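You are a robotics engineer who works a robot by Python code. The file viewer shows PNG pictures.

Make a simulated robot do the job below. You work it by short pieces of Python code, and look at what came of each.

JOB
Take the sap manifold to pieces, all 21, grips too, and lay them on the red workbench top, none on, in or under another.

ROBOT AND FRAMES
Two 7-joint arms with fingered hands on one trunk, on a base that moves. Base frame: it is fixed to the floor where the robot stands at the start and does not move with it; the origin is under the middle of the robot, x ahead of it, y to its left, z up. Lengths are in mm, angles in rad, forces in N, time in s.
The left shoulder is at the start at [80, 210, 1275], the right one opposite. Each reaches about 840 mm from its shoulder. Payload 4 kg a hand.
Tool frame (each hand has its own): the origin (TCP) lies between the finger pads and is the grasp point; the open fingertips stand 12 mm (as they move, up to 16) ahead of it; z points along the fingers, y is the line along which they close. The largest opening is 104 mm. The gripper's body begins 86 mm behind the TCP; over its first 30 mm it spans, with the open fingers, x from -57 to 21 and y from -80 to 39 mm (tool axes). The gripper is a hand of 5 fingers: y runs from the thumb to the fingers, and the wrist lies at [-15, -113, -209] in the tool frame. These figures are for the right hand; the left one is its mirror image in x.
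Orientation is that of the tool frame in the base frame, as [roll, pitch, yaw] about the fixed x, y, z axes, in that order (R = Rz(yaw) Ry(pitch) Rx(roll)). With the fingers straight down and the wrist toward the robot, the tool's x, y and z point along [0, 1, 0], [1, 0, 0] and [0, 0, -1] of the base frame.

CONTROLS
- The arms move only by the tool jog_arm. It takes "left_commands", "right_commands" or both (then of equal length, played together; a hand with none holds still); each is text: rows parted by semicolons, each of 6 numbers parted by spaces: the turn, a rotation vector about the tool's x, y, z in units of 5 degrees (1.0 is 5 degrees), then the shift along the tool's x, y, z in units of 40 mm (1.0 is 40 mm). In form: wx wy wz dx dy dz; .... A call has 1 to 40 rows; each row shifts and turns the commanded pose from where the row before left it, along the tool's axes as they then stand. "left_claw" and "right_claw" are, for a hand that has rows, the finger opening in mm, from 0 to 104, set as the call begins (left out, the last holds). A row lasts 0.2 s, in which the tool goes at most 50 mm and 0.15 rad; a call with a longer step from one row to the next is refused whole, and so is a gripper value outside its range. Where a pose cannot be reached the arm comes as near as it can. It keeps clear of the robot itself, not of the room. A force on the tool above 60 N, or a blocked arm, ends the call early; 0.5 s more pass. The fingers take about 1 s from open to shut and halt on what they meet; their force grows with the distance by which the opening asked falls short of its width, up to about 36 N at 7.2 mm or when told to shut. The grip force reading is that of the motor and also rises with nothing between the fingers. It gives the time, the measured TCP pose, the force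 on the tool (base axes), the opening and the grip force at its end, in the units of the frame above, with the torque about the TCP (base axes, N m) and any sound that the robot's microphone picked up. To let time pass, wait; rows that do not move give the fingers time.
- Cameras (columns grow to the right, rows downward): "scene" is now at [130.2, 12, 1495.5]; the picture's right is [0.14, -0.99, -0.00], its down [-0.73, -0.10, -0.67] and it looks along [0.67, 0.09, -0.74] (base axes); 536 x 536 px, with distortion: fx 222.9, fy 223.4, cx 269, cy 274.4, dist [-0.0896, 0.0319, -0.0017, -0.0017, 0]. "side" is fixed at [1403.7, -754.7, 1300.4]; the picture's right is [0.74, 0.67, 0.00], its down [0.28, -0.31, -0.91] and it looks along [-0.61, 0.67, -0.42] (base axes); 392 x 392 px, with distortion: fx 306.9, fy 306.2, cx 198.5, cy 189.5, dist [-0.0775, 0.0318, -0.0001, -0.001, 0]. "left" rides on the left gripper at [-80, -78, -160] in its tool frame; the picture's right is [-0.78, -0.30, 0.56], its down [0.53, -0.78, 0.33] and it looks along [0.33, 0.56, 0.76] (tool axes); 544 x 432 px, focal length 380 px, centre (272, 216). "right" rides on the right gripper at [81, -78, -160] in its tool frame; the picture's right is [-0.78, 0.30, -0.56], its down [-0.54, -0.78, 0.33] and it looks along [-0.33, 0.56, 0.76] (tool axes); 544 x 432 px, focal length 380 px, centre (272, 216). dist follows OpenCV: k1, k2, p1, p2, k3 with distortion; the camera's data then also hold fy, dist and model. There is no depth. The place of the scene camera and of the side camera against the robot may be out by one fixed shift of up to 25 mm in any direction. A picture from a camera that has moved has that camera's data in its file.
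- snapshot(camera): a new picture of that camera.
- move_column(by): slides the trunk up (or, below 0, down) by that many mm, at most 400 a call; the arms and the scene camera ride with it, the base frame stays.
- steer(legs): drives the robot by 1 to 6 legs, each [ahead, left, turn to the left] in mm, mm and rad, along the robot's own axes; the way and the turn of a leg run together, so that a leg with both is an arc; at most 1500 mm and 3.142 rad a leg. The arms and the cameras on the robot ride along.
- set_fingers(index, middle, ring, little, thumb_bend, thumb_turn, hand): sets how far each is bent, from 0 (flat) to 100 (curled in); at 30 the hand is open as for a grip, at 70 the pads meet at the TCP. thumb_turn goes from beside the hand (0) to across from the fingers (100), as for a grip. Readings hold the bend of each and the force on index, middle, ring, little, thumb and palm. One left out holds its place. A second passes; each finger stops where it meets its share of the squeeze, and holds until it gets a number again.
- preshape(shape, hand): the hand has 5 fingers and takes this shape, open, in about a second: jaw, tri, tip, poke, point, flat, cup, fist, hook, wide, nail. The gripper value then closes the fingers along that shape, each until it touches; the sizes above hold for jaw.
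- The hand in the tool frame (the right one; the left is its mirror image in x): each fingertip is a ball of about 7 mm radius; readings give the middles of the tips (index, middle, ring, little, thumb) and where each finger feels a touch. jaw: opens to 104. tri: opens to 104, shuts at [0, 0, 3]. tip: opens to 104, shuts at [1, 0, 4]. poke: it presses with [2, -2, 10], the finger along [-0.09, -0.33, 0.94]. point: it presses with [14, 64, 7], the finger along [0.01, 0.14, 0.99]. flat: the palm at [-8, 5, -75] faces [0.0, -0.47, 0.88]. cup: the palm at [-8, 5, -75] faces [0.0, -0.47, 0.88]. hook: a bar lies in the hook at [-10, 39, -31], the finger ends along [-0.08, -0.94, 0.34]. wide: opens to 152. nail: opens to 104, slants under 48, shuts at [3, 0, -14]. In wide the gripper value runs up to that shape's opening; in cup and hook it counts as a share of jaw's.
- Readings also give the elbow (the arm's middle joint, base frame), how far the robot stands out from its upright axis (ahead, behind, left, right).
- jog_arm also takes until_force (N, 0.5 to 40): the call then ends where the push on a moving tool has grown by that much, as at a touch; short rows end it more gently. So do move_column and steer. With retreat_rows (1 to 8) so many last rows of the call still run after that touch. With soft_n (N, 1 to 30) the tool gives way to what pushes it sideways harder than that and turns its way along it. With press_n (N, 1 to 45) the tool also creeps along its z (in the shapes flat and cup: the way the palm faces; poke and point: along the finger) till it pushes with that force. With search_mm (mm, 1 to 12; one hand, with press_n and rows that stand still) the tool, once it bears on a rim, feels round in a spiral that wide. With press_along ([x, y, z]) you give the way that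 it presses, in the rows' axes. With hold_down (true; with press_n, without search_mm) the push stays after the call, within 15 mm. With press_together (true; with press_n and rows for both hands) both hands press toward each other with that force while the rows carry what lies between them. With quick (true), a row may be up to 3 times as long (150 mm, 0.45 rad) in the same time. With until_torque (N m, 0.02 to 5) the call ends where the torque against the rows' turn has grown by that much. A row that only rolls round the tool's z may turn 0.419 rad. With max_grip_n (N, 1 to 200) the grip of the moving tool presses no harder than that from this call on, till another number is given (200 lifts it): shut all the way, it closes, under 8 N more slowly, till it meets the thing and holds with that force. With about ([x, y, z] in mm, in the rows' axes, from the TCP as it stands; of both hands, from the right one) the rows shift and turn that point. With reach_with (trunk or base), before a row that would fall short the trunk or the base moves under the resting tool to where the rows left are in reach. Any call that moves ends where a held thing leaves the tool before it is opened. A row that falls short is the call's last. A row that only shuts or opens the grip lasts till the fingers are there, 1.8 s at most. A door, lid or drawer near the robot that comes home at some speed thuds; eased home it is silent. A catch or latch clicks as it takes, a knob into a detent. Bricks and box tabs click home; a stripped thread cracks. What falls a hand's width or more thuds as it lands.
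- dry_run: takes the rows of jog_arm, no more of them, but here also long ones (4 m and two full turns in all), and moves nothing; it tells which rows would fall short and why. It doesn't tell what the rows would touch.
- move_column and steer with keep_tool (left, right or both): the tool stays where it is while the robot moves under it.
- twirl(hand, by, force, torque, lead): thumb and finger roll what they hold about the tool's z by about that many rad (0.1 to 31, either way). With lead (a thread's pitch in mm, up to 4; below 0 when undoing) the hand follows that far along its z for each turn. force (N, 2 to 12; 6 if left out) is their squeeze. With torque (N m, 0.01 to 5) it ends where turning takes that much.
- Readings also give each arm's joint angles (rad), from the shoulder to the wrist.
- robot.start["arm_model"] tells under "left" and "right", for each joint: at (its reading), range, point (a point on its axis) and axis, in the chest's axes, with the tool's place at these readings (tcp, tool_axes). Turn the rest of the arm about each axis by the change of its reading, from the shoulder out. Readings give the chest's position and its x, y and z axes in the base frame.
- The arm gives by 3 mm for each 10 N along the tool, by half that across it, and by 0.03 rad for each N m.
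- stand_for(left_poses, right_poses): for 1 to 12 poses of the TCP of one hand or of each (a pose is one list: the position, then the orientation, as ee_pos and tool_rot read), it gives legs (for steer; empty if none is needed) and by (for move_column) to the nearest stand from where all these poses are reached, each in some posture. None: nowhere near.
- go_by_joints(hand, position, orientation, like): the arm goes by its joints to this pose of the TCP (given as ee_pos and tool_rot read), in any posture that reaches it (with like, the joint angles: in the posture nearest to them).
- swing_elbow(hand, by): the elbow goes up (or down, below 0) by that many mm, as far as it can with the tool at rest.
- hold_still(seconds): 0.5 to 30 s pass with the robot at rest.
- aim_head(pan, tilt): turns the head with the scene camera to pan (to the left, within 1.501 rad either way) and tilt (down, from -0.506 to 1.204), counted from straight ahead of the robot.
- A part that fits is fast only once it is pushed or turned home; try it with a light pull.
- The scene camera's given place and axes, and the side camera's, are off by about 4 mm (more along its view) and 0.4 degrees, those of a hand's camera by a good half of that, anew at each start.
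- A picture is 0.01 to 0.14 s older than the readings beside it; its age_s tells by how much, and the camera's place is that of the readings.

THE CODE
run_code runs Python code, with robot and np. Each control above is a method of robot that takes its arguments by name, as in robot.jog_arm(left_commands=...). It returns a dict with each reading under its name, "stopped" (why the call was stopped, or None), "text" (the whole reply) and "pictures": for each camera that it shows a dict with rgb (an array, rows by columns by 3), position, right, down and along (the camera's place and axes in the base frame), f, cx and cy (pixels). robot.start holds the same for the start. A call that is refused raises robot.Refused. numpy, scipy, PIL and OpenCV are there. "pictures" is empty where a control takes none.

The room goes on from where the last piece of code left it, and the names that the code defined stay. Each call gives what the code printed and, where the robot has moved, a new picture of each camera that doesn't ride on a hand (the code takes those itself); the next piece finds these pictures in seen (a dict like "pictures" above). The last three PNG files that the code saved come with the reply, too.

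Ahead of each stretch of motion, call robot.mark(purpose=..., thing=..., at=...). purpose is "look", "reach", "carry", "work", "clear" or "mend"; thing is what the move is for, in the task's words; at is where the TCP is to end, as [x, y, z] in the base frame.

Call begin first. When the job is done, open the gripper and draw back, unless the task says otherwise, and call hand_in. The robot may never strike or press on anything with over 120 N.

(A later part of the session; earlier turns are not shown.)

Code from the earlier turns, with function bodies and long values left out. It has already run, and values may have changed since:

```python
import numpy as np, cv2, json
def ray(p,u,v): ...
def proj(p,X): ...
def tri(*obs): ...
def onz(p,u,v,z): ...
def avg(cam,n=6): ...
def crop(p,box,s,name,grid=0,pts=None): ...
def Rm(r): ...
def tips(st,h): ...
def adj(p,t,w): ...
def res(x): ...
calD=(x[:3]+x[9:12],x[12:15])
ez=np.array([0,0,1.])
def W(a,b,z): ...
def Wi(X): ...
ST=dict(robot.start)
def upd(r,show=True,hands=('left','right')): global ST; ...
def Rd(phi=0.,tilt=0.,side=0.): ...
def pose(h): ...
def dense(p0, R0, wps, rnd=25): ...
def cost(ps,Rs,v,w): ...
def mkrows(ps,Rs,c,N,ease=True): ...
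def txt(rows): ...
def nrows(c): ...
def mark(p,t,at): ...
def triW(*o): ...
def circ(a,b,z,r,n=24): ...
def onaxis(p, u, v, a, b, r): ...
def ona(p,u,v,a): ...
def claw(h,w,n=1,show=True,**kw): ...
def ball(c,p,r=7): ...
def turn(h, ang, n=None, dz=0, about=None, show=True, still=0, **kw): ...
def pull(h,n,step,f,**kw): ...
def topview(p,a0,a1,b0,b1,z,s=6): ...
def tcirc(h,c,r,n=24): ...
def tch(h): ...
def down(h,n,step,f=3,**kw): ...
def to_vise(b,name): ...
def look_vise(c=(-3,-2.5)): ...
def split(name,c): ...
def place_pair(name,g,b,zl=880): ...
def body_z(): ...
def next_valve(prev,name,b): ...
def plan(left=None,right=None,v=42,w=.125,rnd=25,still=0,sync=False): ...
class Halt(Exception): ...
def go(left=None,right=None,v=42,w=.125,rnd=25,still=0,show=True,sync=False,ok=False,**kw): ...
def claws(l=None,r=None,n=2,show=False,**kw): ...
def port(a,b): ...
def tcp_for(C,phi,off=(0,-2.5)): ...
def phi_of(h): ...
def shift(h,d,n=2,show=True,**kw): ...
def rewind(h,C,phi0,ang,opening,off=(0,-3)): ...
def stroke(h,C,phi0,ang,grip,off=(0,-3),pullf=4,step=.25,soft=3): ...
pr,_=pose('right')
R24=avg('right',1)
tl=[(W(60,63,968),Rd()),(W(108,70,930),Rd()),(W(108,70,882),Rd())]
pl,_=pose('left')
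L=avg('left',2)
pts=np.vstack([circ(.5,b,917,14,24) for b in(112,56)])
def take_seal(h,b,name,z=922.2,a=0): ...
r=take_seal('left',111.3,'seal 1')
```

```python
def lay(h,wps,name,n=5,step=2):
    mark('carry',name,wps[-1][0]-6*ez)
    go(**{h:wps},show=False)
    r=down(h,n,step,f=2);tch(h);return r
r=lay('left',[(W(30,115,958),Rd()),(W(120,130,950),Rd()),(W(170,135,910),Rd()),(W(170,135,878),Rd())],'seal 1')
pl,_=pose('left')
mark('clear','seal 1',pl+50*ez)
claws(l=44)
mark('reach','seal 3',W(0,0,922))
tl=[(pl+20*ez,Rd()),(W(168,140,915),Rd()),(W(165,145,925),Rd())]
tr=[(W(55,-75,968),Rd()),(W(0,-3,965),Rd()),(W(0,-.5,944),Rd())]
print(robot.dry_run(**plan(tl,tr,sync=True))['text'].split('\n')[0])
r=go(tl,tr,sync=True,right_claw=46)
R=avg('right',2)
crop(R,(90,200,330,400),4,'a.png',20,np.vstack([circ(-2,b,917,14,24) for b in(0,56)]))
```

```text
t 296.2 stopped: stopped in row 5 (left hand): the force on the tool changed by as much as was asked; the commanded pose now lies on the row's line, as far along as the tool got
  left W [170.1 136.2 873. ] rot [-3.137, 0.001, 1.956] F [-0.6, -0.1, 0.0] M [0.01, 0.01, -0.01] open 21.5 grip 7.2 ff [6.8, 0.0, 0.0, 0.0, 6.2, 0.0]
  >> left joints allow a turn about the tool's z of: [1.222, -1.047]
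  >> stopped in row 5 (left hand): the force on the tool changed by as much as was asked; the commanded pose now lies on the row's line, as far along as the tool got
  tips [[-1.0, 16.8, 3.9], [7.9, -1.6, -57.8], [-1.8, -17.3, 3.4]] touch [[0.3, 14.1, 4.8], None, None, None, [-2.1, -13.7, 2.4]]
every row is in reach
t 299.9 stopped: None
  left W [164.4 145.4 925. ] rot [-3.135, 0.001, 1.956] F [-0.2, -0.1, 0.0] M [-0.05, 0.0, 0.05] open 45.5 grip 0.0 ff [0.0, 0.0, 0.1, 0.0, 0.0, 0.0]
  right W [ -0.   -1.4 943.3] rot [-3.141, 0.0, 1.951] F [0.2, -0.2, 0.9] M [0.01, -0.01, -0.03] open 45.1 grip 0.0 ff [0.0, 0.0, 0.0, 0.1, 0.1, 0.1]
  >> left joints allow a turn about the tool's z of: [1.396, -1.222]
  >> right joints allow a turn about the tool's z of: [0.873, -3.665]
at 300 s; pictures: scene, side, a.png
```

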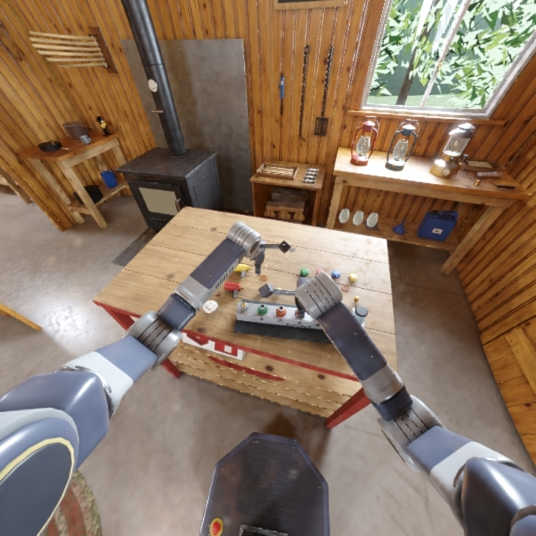

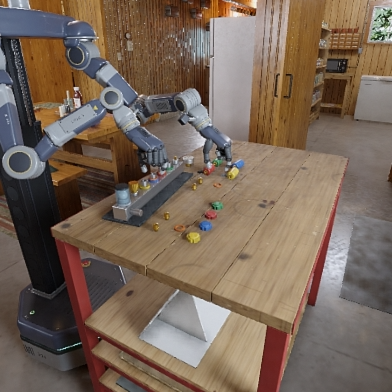

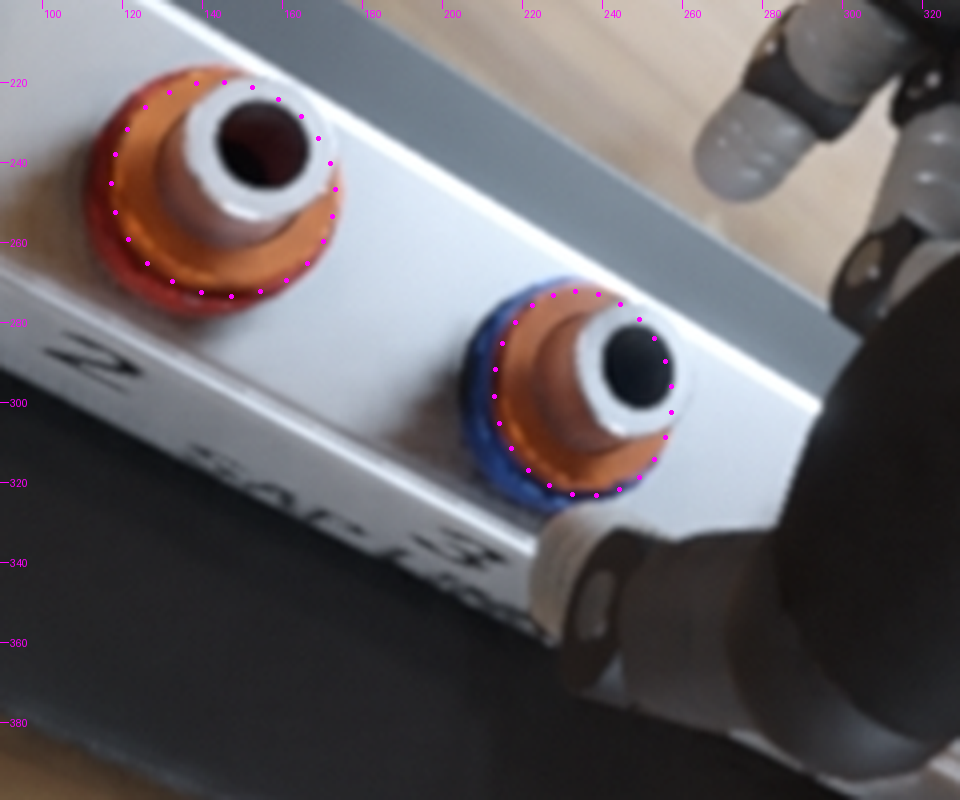

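```python
r=take_seal('right',-.5,'seal 3',z=921.8)
```

```text
t 300.7 stopped: None
  right W [ -0.7  -0.2 923.4] rot [-3.138, -0.002, 1.952] F [-0.2, 0.8, 0.1] M [0.02, 0.02, -0.02] open 45.1 grip 0.1 ff [0.0, 0.0, 0.1, 0.0, 0.0, 0.0]
  >> right joints allow a turn about the tool's z of: [1.047, -3.491]
t 302.6 stopped: None
  right W [  1.    0.6 922.7] rot [-3.139, -0.002, 1.954] F [-1.5, -0.1, 2.6] M [0.01, 0.02, -0.04] open 23.6 grip 4.6 ff [3.3, 0.0, 0.1, 0.0, 3.8, 0.0]
  >> right joints allow a turn about the tool's z of: [1.047, -3.491]
  tips [[-0.2, 17.1, 4.0], [-7.6, -3.5, -52.0], [0.3, -22.4, 2.9]] touch [[-1.3, 13.0, 6.0], None, None, None, [-0.7, -16.7, 5.9]]
t 305.1 stopped: stopped in row 9 (right hand): the held thing left the tool; the commanded pose is now the measured one
  right W [  0.5   0.4 946.5] rot [-3.139, -0.002, 1.952] F [-0.6, -0.4, 0.0] M [-0.04, -0.01, -0.02] open 11.1 grip 0.0 ff [0.0, 0.0, 0.0, 0.0, 0.0, 0.0]
  >> right joints allow a turn about the tool's z of: [0.873, -3.665]
  >> stopped in row 9 (right hand): the held thing left the tool; the commanded pose is now the measured one
  tips [[1.5, 13.2, 4.2], [-9.1, -4.8, -47.7], [-0.9, -13.6, 3.5]] touch None
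at 305 s; pictures: scene, side, a.png
```

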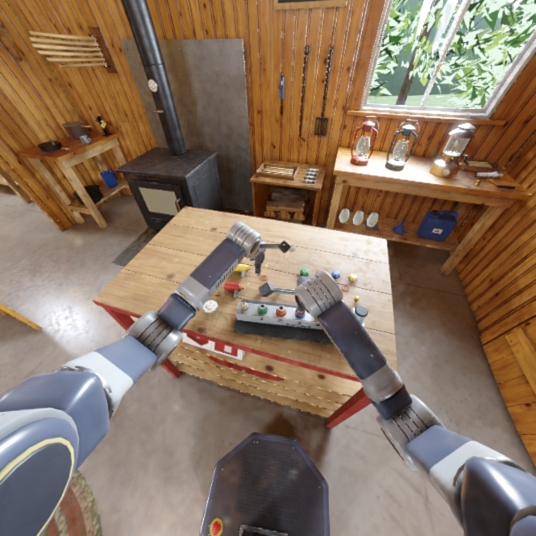

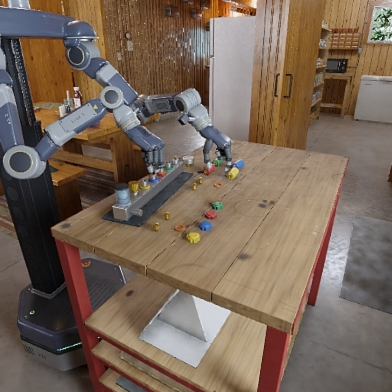

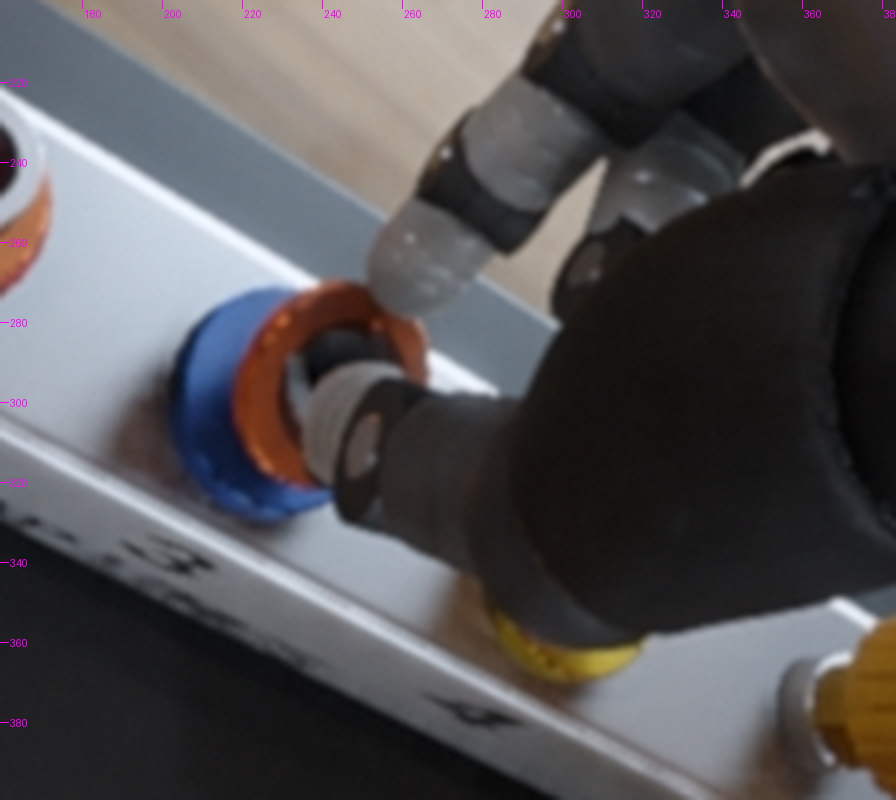

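```python
mark('mend','seal 3',W(0,0,932))
claws(r=46,n=1)
R=avg('right',3);L=avg('left',3)
pts=np.vstack([circ(-2,0,z,r_,24) for z,r_ in((928.5,9),(928,14))])
crop(R,(180,240,300,350),8,'a.png',10,pts)
crop(R,(180,240,300,350),8,'b.png',10)
D21=adj(avg('side',5),*calD);crop(D21,(130,155,175,195),20,'c.png',10,pts)
print(proj(L,W(-2,0,928)))
```

```text
[[1532.29366784  878.3426744 ]]
at 307 s; pictures: scene, side, a.png, b.png, c.png
```

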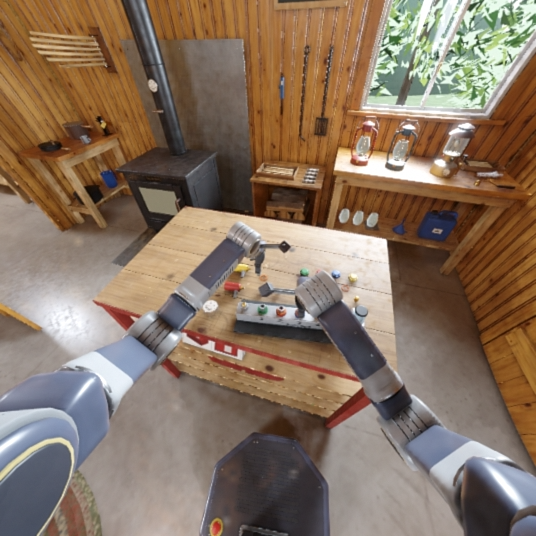

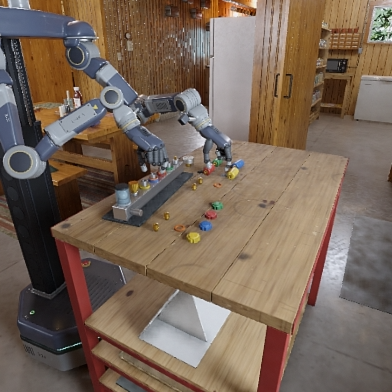

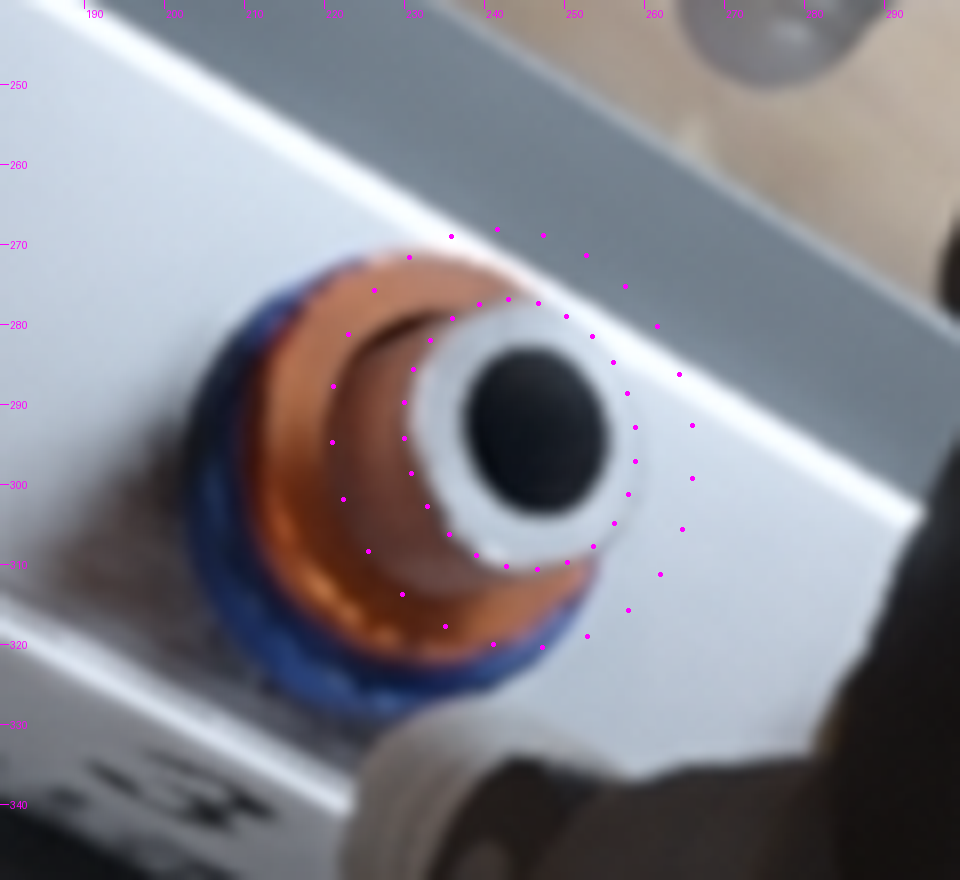

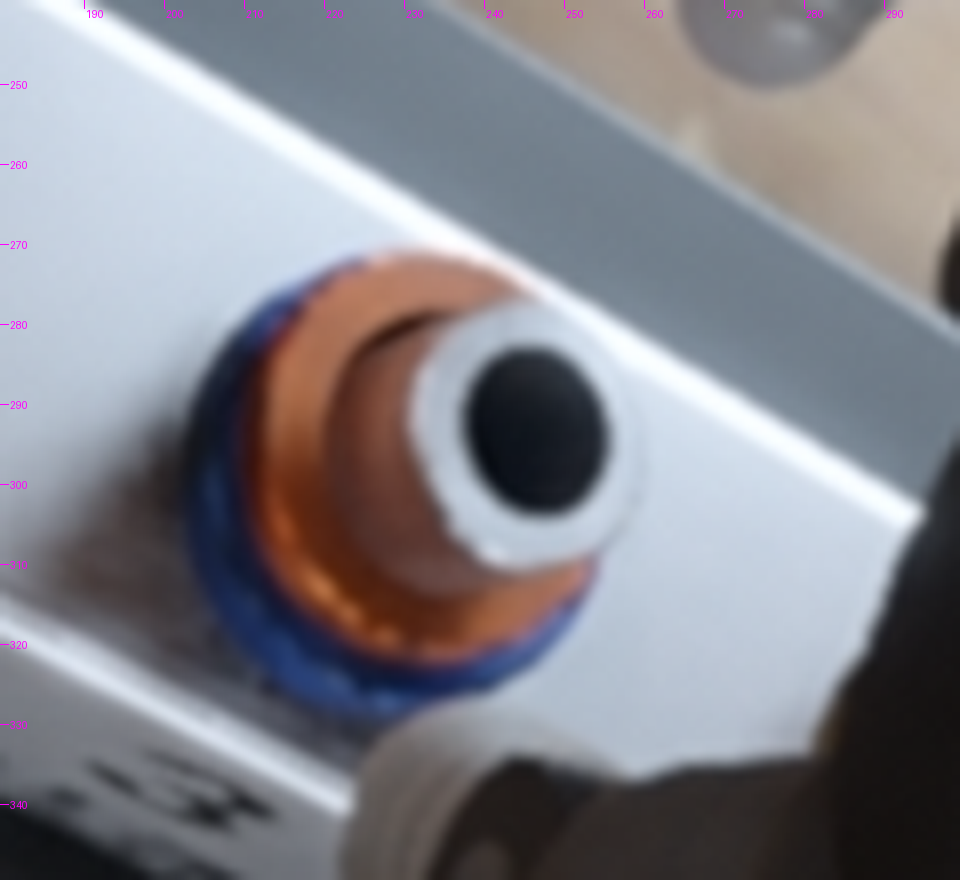

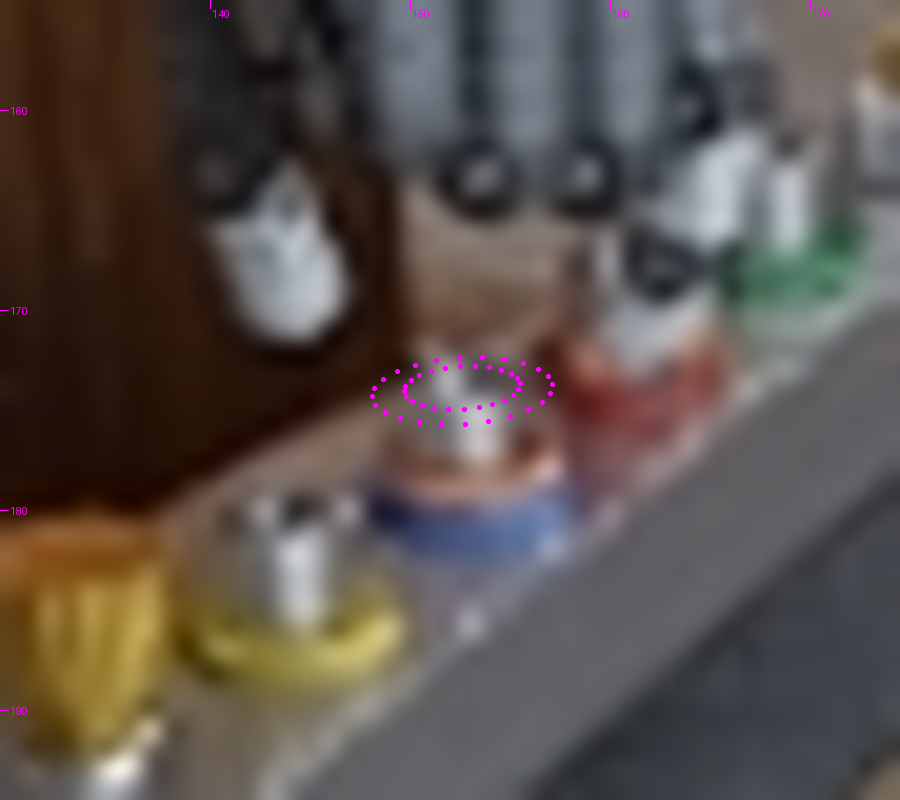

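```python
def take_seal(h,b,name,z=920.2,a=0,grip=8,purpose='reach'):
    mark(purpose,name,W(a,b,z))
    go(**{h:[(W(a,b,z),Rd())]},v=16)
    mark('work',name,W(a,b,z+24))
    claw(h,0,3,max_grip_n=grip);tch(h)
    r=upd(robot.jog_arm(**{h+'_commands':txt([np.array([0,0,0,0,0,-d/40]) for d in (1,1,1,1,1.5,2,3,3.5,3.5,4,4.5)])},until_force=8),1,[h]);tch(h)
    p=avg(h,1);crop(p,(160,200,384,400),4,'a.png',20)
    return r
r=take_seal('right',-.8,'seal 3',a=-.5,purpose='mend')
```

```text
t 307.6 stopped: None
  right W [  0.4  -0.5 922. ] rot [-3.138, -0.002, 1.952] F [0.3, 0.3, 0.3] M [-0.01, 0.01, 0.0] open 46.7 grip 0.1 ff [0.0, 0.1, 0.0, 0.0, 0.0, 0.0]
  >> right joints allow a turn about the tool's z of: [1.047, -3.491]
t 309.7 stopped: None
  right W [  0.6  -1.8 924. ] rot [3.141, -0.002, 1.952] F [0.7, -1.0, 2.9] M [0.01, -0.02, 0.0] open 25.6 grip 4.1 ff [4.7, 0.1, 0.1, 0.0, 3.7, 0.0]
  >> right joints allow a turn about the tool's z of: [1.047, -3.491]
  tips [[0.2, 16.5, 4.3], [-8.1, -4.4, -53.0], [0.2, -24.8, 3.1]] touch [[0.9, 15.4, 7.8], None, None, None, [1.0, -18.7, 6.5]]
t 312.6 stopped: stopped in row 11 (right hand): the held thing left the tool; the commanded pose is now the measured one
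  right W [ -1.6   0.1 946.1] rot [-3.14, -0.002, 1.954] F [-1.0, 0.3, 1.8] M [0.02, -0.01, 0.01] open 12.6 grip 7.8 ff [0.1, 0.0, 0.1, 0.0, 2.6, 0.0]
  >> right joints allow a turn about the tool's z of: [0.873, -3.665]
  >> stopped in row 11 (right hand): the held thing left the tool; the commanded pose is now the measured one
  tips [[2.6, 3.8, 2.6], [-9.0, -2.3, -56.1], [1.5, -10.4, 1.2]] touch [None, None, None, None, [0.9, -9.3, 8.4]]
at 313 s; pictures: scene, side, a.png
```

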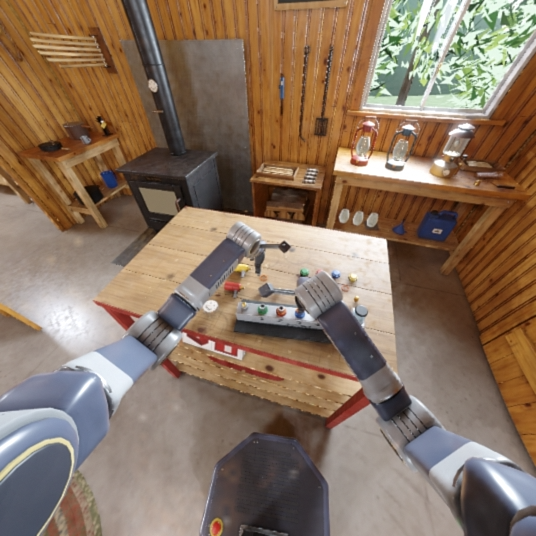

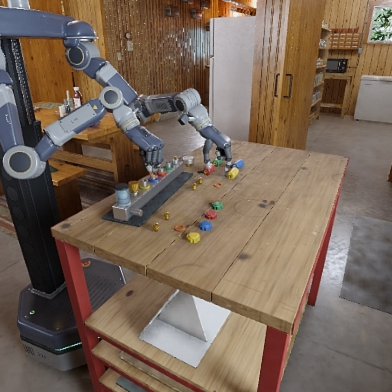

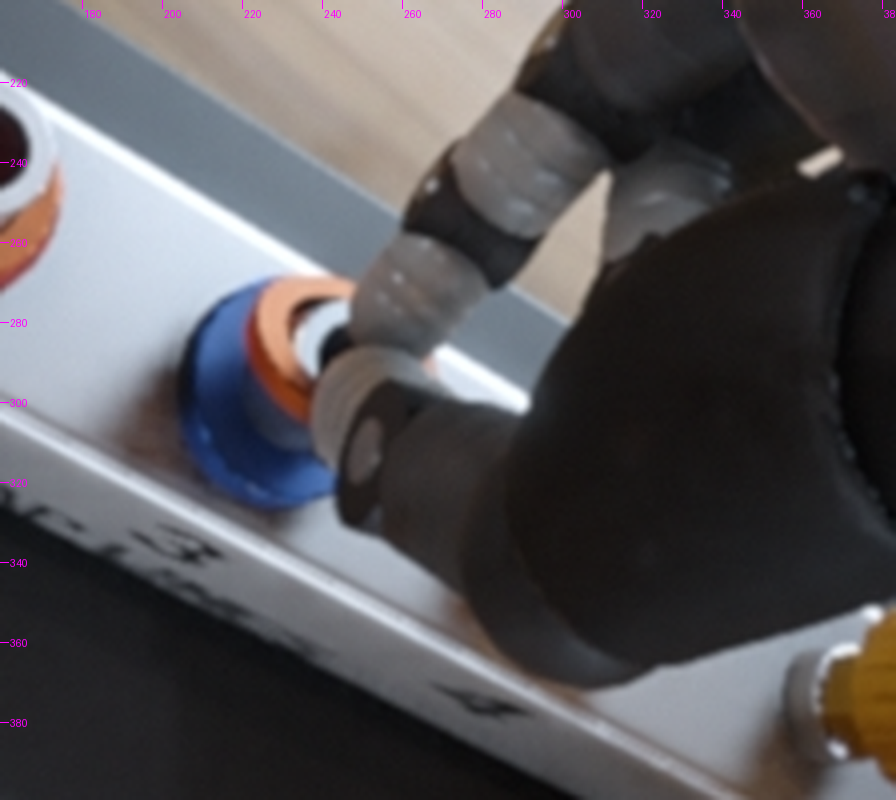

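```python
mark('mend','seal 3',W(0,0,920))
claws(r=46,n=2,show=True)
R=avg('right',3)
crop(R,(180,240,300,350),8,'b.png',10)
D21=adj(avg('side',5),*calD);crop(D21,(130,155,175,195),20,'c.png',10)
```

```text
t 314.6 stopped: None
  left W [164.4 145.4 924.9] rot [-3.135, 0.001, 1.956] F [0.2, 0.5, -0.7] M [0.0, 0.02, 0.02] open 45.5 grip 0.0 ff [0.0, 0.0, 0.0, 0.0, 0.1, 0.1]
  right W [ -0.1   0.6 945. ] rot [-3.14, -0.002, 1.952] F [-0.7, 0.5, 0.6] M [-0.02, -0.03, 0.0] open 47.1 grip 0.1 ff [0.0, 0.0, 0.1, 0.0, 0.0, 0.1]
  >> right joints allow a turn about the tool's z of: [0.873, -3.665]
at 315 s; pictures: scene, side, b.png, c.png
```

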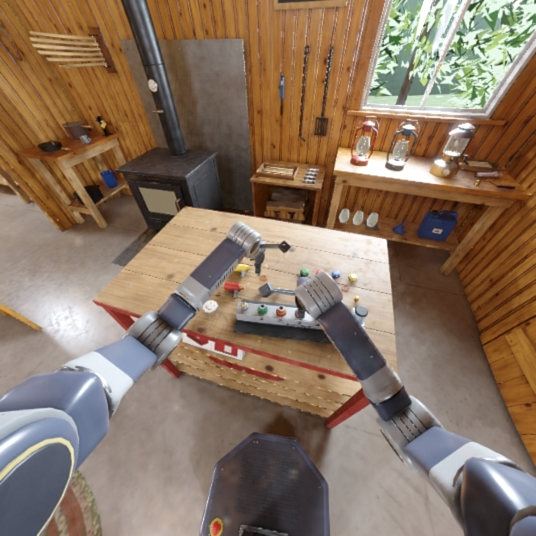

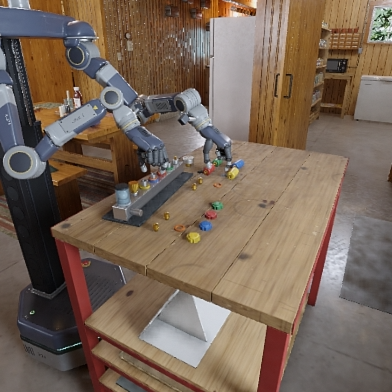

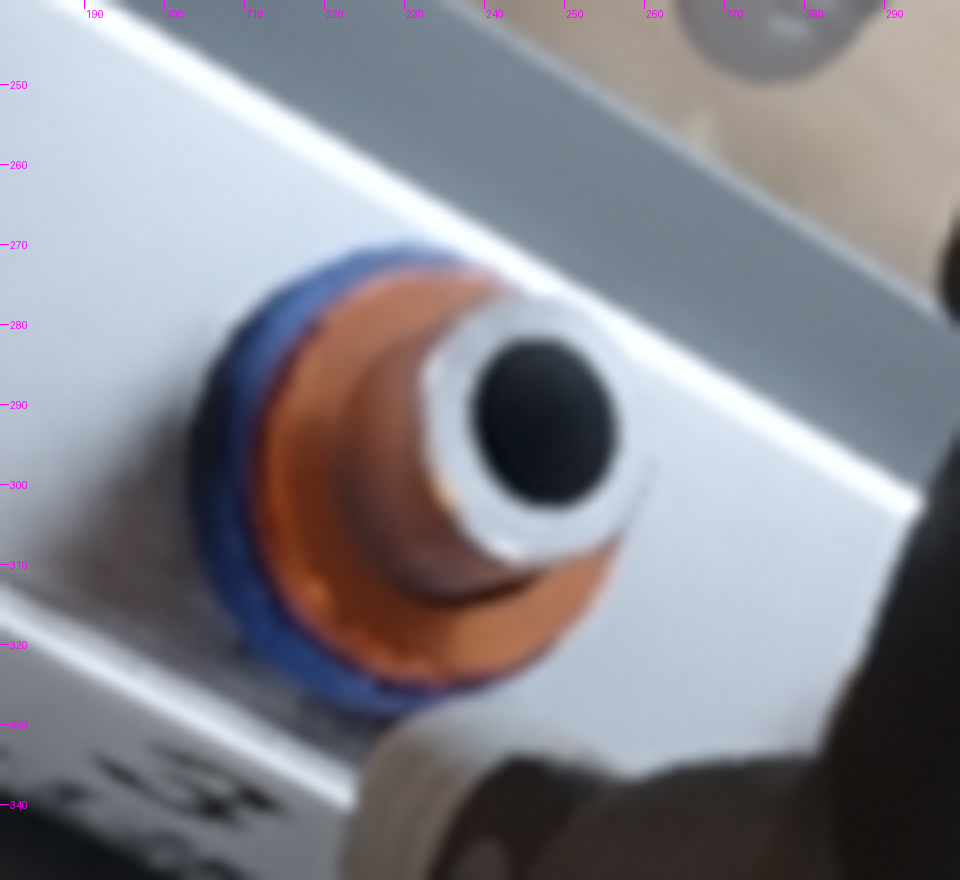

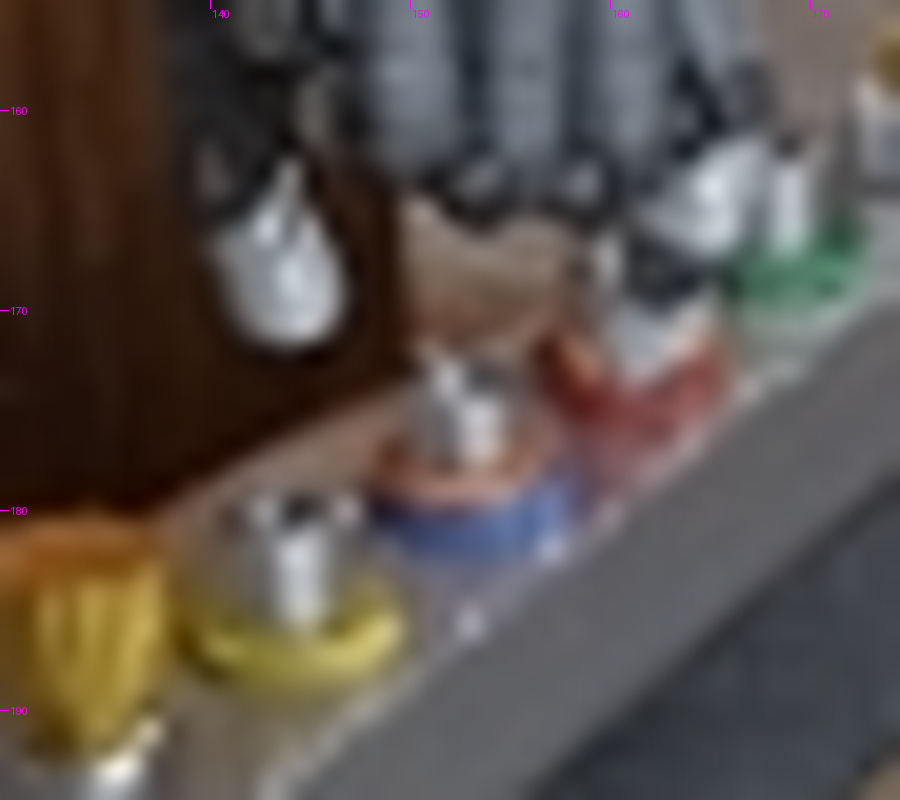

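```python
mark('mend','seal 3',W(-1.5,-.5,918.5))
r=go(right=[(W(-1.5,-.3,918.3),Rd())],v=16)
r=claw('right',0,3,max_grip_n=7);tch('right');print(Wi(tips(ST,'right')[[0,4]]))
R24=avg('right',2);crop(R24,(190,200,350,380),5,'a.png',10)
```

```text
t 315.4 stopped: None
  right W [ -4.5  -1.  918. ] rot [-3.14, -0.002, 1.954] F [0.7, -0.5, 0.1] M [0.02, 0.03, 0.02] open 46.9 grip 0.2 ff [0.0, 0.0, 0.0, 0.0, 0.0, 0.1]
  >> right joints allow a turn about the tool's z of: [1.047, -3.665]
t 316.9 stopped: None
  right W [ -2.8  -1.  921.1] rot [3.141, -0.002, 1.954] F [1.0, 0.0, 2.5] M [0.0, 0.0, 0.01] open 30.5 grip 6.7 ff [5.9, 0.0, 0.0, 0.0, 5.7, 0.0]
  >> right joints allow a turn about the tool's z of: [1.047, -3.665]
  tips [[-0.1, 21.7, 4.3], [-9.0, -3.4, -52.5], [0.2, -20.9, 2.6]] touch [[-2.1, 20.9, 8.9], None, None, None, [0.4, -17.2, 5.4]]
[[ 18.9  -1.1 916.8]
 [-23.7  -0.9 918.5]]
at 317 s; pictures: scene, side, a.png
```

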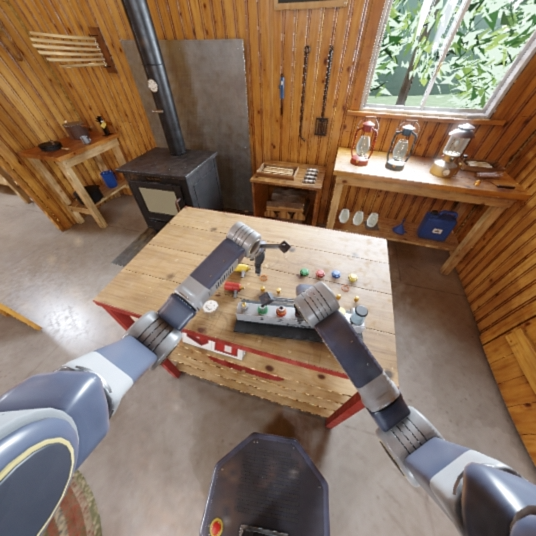

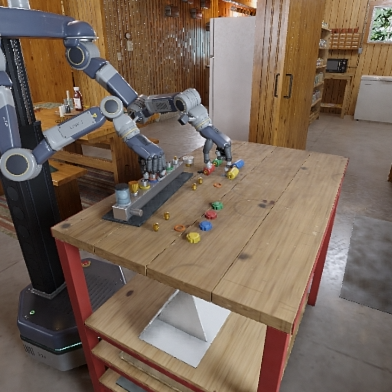

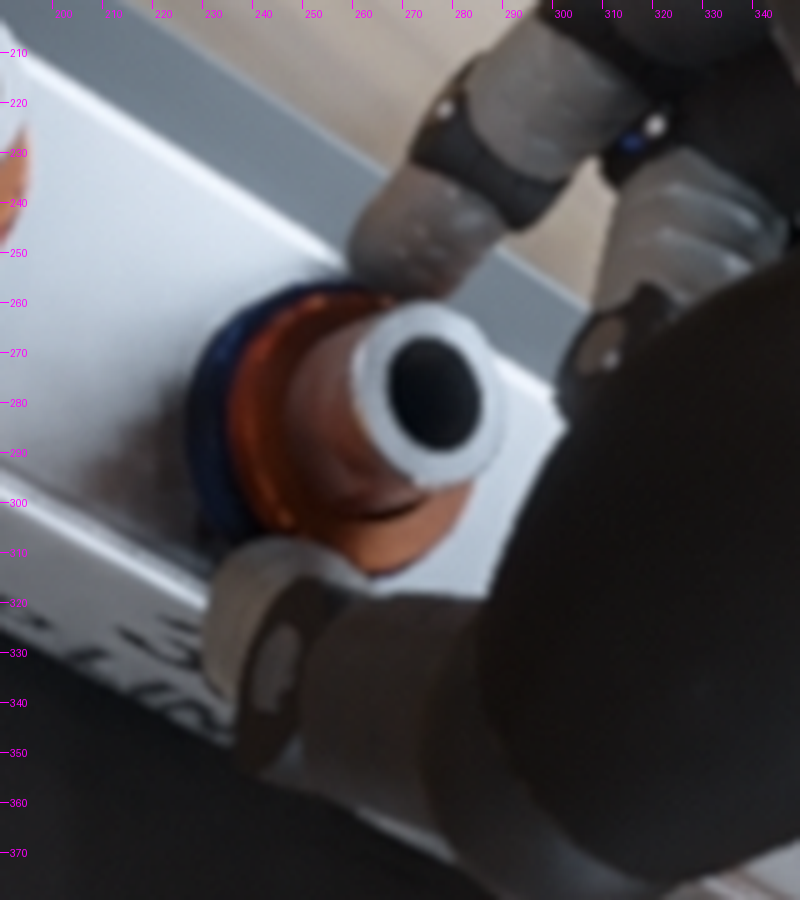

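```python
mark('work','seal 3',W(-2,-.5,946))
r=shift('right',2.5*ez,n=2,still=3);tch('right');print(Wi(tips(ST,'right')[[0,4]]))
r=pull('right',10,2.4,8)
R24=avg('right',2);crop(R24,(160,200,350,380),5,'a.png',10)
```

```text
t 318.1 stopped: None
  right W [ -2.4  -1.5 921.5] rot [-3.138, -0.002, 1.952] F [0.0, 1.0, -0.5] M [0.01, 0.01, 0.01] open 30.2 grip 6.8 ff [5.7, 0.0, 0.0, 0.1, 5.0, 0.0]
  >> right joints allow a turn about the tool's z of: [1.047, -3.665]
  tips [[0.2, 21.3, 4.1], [-8.8, -3.2, -58.0], [0.2, -20.9, 2.6]] touch [[-3.3, 20.4, 9.3], None, None, None, [-0.4, -16.1, 5.5]]
[[ 18.9  -1.3 917.3]
 [-23.3  -1.3 919. ]]
t 320.5 stopped: None
  right W [ -1.4  -1.4 945.4] rot [-3.14, -0.002, 1.95] F [1.1, 0.1, 0.6] M [0.0, 0.0, 0.0] open 25.3 grip 7.1 ff [4.9, 0.0, 0.0, 0.0, 4.8, 0.0]
  >> right joints allow a turn about the tool's z of: [0.873, -3.665]
  tips [[1.3, 17.9, 2.1], [-8.8, -3.2, -58.0], [1.1, -17.6, 1.5]] touch [[-0.4, 13.2, 2.8], None, None, None, [1.1, -13.0, 2.1]]
at 321 s; pictures: scene, side, a.png
```

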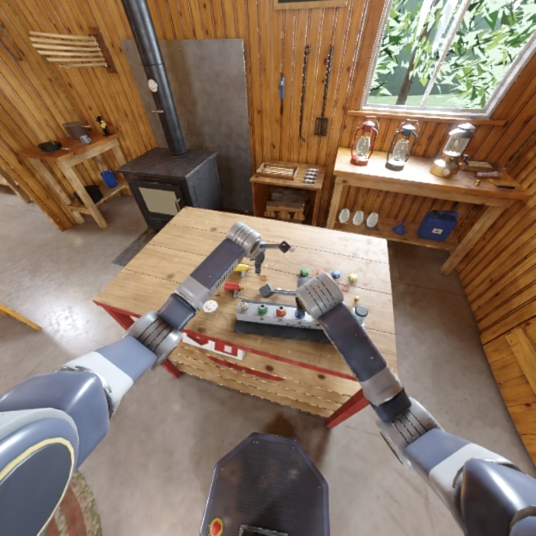

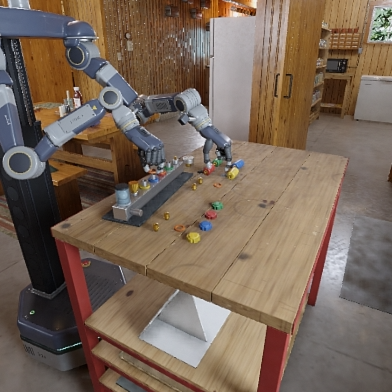

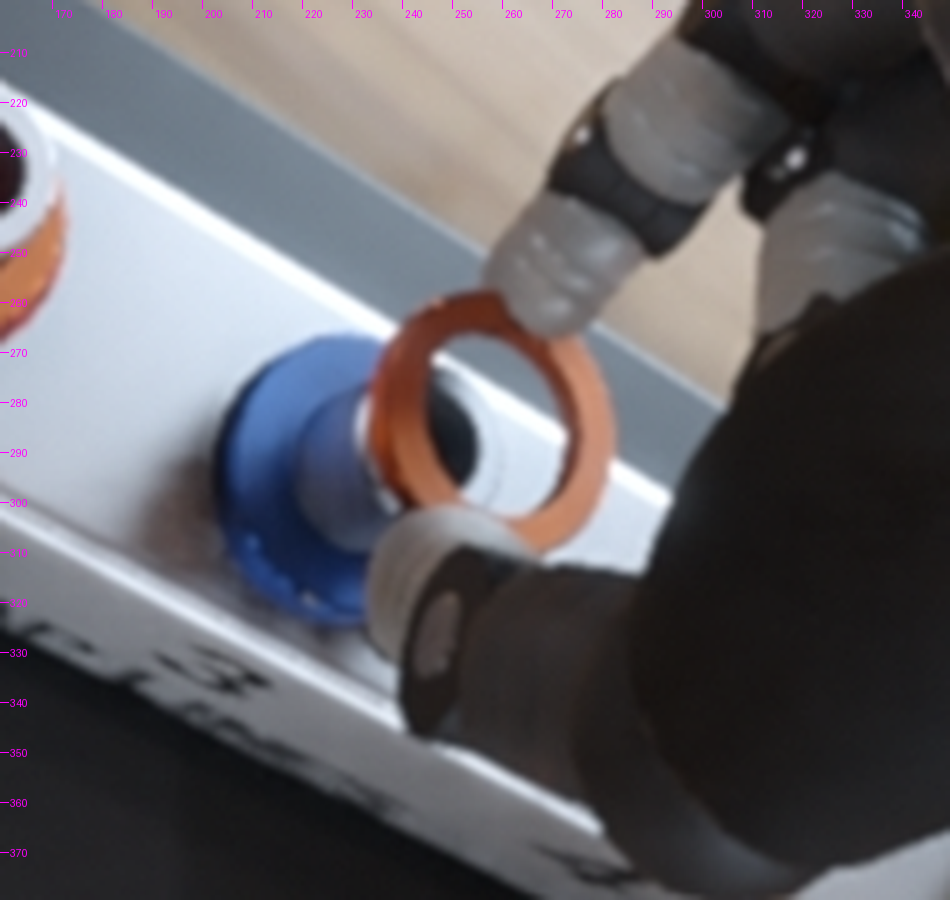

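```python
r=lay('right',[(W(15,-20,958),Rd()),(W(80,-85,955),Rd()),(W(157,-100,912),Rd()),(W(157,-100,878),Rd())],'seal 3')
pr,_=pose('right')
mark('clear','seal 3',pr+50*ez)
claws(r=44)
mark('reach','seal 2 and float jar',W(0,56,920))
tr=[(pr+45*ez,Rd()),(W(110,-140,985),Rd()),(W(20,-168,995),Rd()),(W(-1,-168,990),Rd())]
tl=[(W(155,140,940),Rd()),(W(100,110,965),Rd()),(W(0,57,965),Rd()),(W(-1,55.7,943),Rd())]
print(robot.dry_run(**plan(tl,tr,sync=True))['text'].split('\n')[0])
r=go(tl,tr,sync=True)
r=upd(robot.preshape(shape='tri',hand='right'),0)
L=avg('left',2)
crop(L,(200,180,500,432),3,'a.png',20,np.vstack([circ(.5,b,917,14,24) for b in(56,)]))
R30=avg('right',3)
crop(R30,(100,200,340,420),5,'b.png',20,np.vstack([circ(-3,-168,957,18),circ(-3,-112.5,946,12.5)]))
```

```text
t 323.9 stopped: stopped in row 4 (right hand): the force on the tool changed by as much as was asked; the commanded pose now lies on the row's line, as far along as the tool got
  right W [ 156.2 -101.4  873.2] rot [3.139, 0.005, 1.953] F [-0.5, 0.1, -0.2] M [0.01, 0.01, -0.03] open 22.2 grip 7.1 ff [5.4, 0.1, 0.0, 0.1, 5.7, 0.1]
  >> right joints allow a turn about the tool's z of: [1.222, -1.222]
  >> stopped in row 4 (right hand): the force on the tool changed by as much as was asked; the commanded pose now lies on the row's line, as far along as the tool got
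  tips [[0.4, 17.3, 4.1], [-8.6, -1.3, -58.9], [0.9, -18.2, 4.2]] touch [[-0.6, 13.6, 2.7], None, None, None, [1.3, -13.0, 2.9]]
every row is in reach
t 327.6 stopped: None
  left W [ -0.7  55.1 941.4] rot [3.138, -0.003, 1.956] F [-1.0, -0.3, 0.3] M [-0.01, 0.02, -0.04] open 45.5 grip 0.2 ff [0.1, 0.1, 0.1, 0.0, 0.0, 0.0]
  right W [   1.3 -166.1  989.2] rot [3.14, -0.004, 1.953] F [-0.1, -0.1, -0.6] M [-0.01, 0.01, -0.03] open 44.5 grip 0.1 ff [0.0, 0.0, 0.0, 0.1, 0.0, 0.0]
  >> left joints allow a turn about the tool's z of: [3.665, -0.873]
  >> right joints allow a turn about the tool's z of: [3.316, -3.491]
at 329 s; pictures: scene, side, a.png, b.png
```

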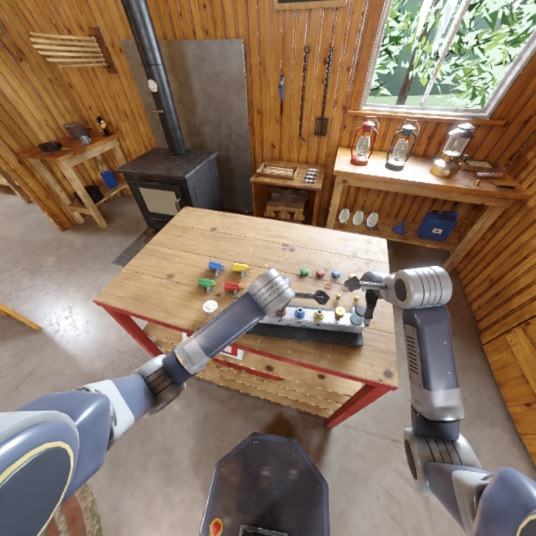

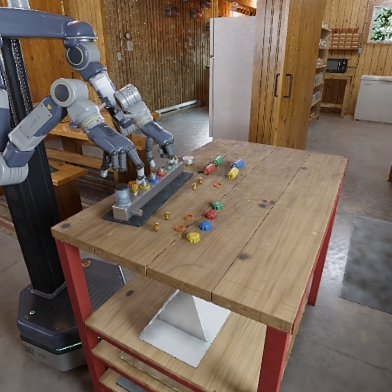

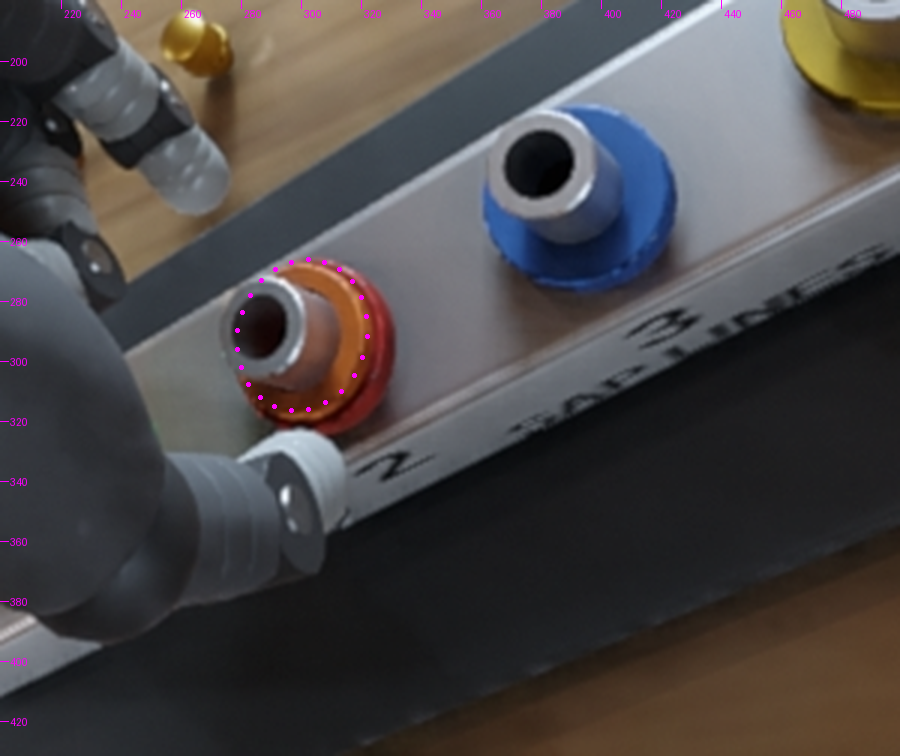

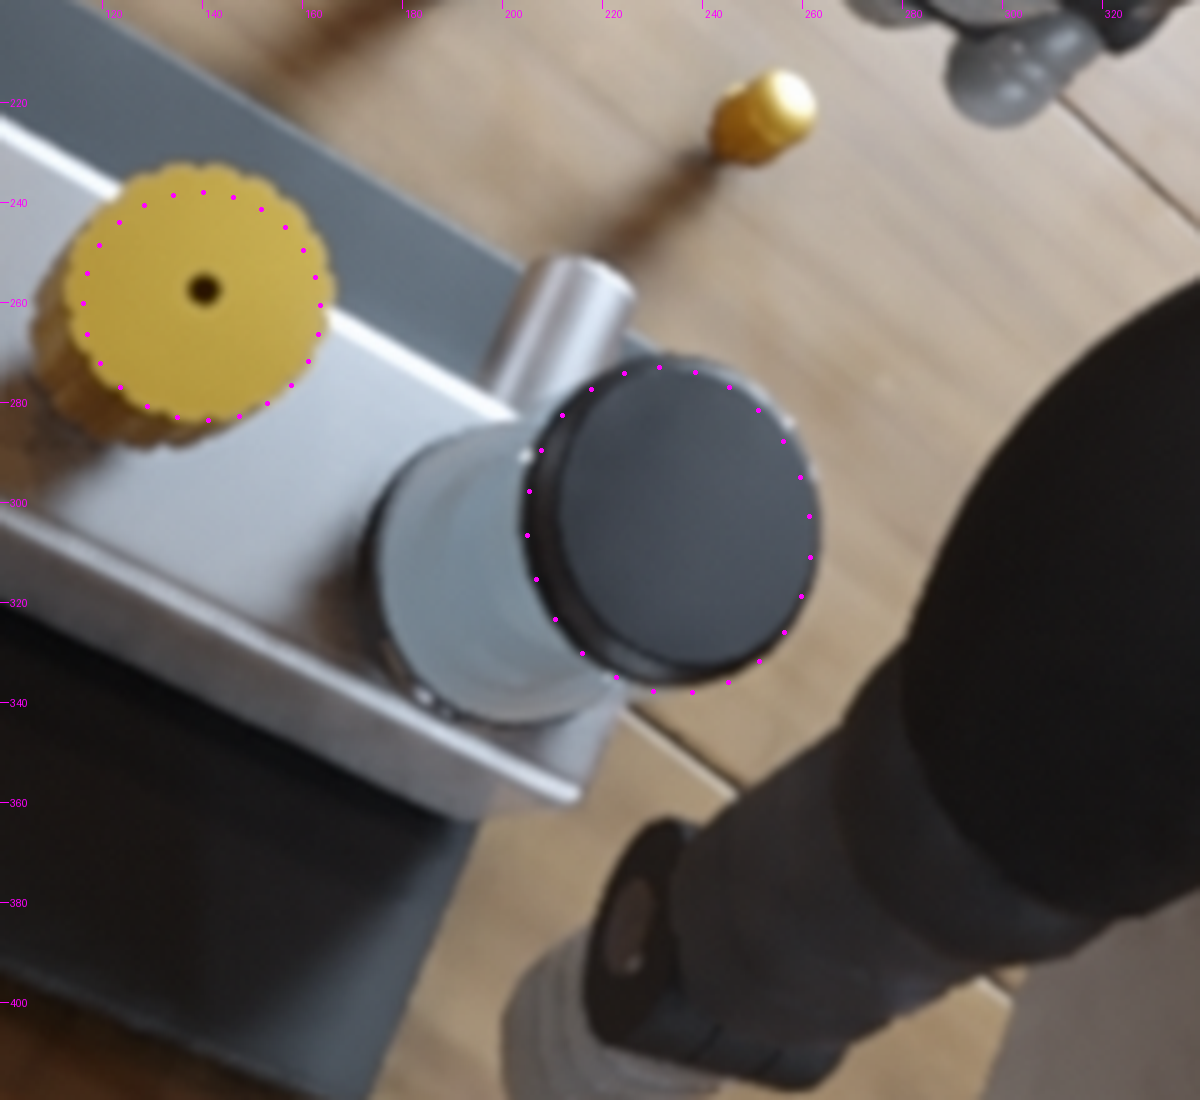

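```python
mark('reach','seal 2',W(-1,55.4,919))
r=go([(W(-1,55.4,918.6),Rd())],v=16)
mark('work','seal 2',W(-1,55.4,946))
r=claw('left',0,3,max_grip_n=7);tch('left');print(Wi(tips(ST,'left')[[0,4]]))
r=upd(robot.jog_arm(left_commands=txt([np.array([0,0,0,0,0,-d/40]) for d in (1.2,1.3,0,0,2.4,2.4,2.4,2.4,2.4,2.4,2.4,2.4,2.4,2.4)]),until_force=8),1,['left']);tch('left')
L=avg('left',1);crop(L,(160,200,384,400),4,'a.png',20)
```

```text
t 329.4 stopped: None
  left W [ -1.8  57.2 919.5] rot [3.138, -0.003, 1.949] F [0.6, -0.5, -0.3] M [0.01, -0.01, -0.01] open 45.5 grip 0.1 ff [0.0, 0.0, 0.0, 0.1, 0.0, 0.1]
  >> left joints allow a turn about the tool's z of: [3.491, -1.047]
t 331.2 stopped: None
  left W [ -2.6  55.1 920.2] rot [3.136, -0.002, 1.95] F [-0.4, 0.4, 1.7] M [0.0, -0.07, -0.05] open 29.0 grip 7.5 ff [7.0, 0.1, 0.1, 0.0, 6.0, 0.1]
  >> left joints allow a turn about the tool's z of: [3.491, -1.047]
  tips [[0.3, 21.0, 3.5], [7.1, -2.6, -55.6], [-0.8, -22.7, 3.0]] touch [[2.3, 19.0, 8.6], None, None, None, [-1.5, -17.7, 5.0]]
[[ 18.4  55.4 916.8]
 [-25.3  54.4 917.1]]
t 334.6 stopped: None
  left W [ -2.1  54.9 945.4] rot [3.141, -0.003, 1.947] F [-0.1, -0.2, 0.7] M [0.01, 0.01, -0.03] open 26.1 grip 3.0 ff [1.8, 0.1, 0.1, 0.0, 1.8, 0.0]
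  >> left joints allow a turn about the tool's z of: [3.665, -0.873]
  tips [[-0.8, 19.5, 4.6], [8.7, -3.2, -53.6], [0.9, -19.8, 2.5]] touch [[-1.5, 14.1, 3.1], None, None, None, [-1.5, -14.4, 3.2]]
at 335 s; pictures: scene, side, a.png
```

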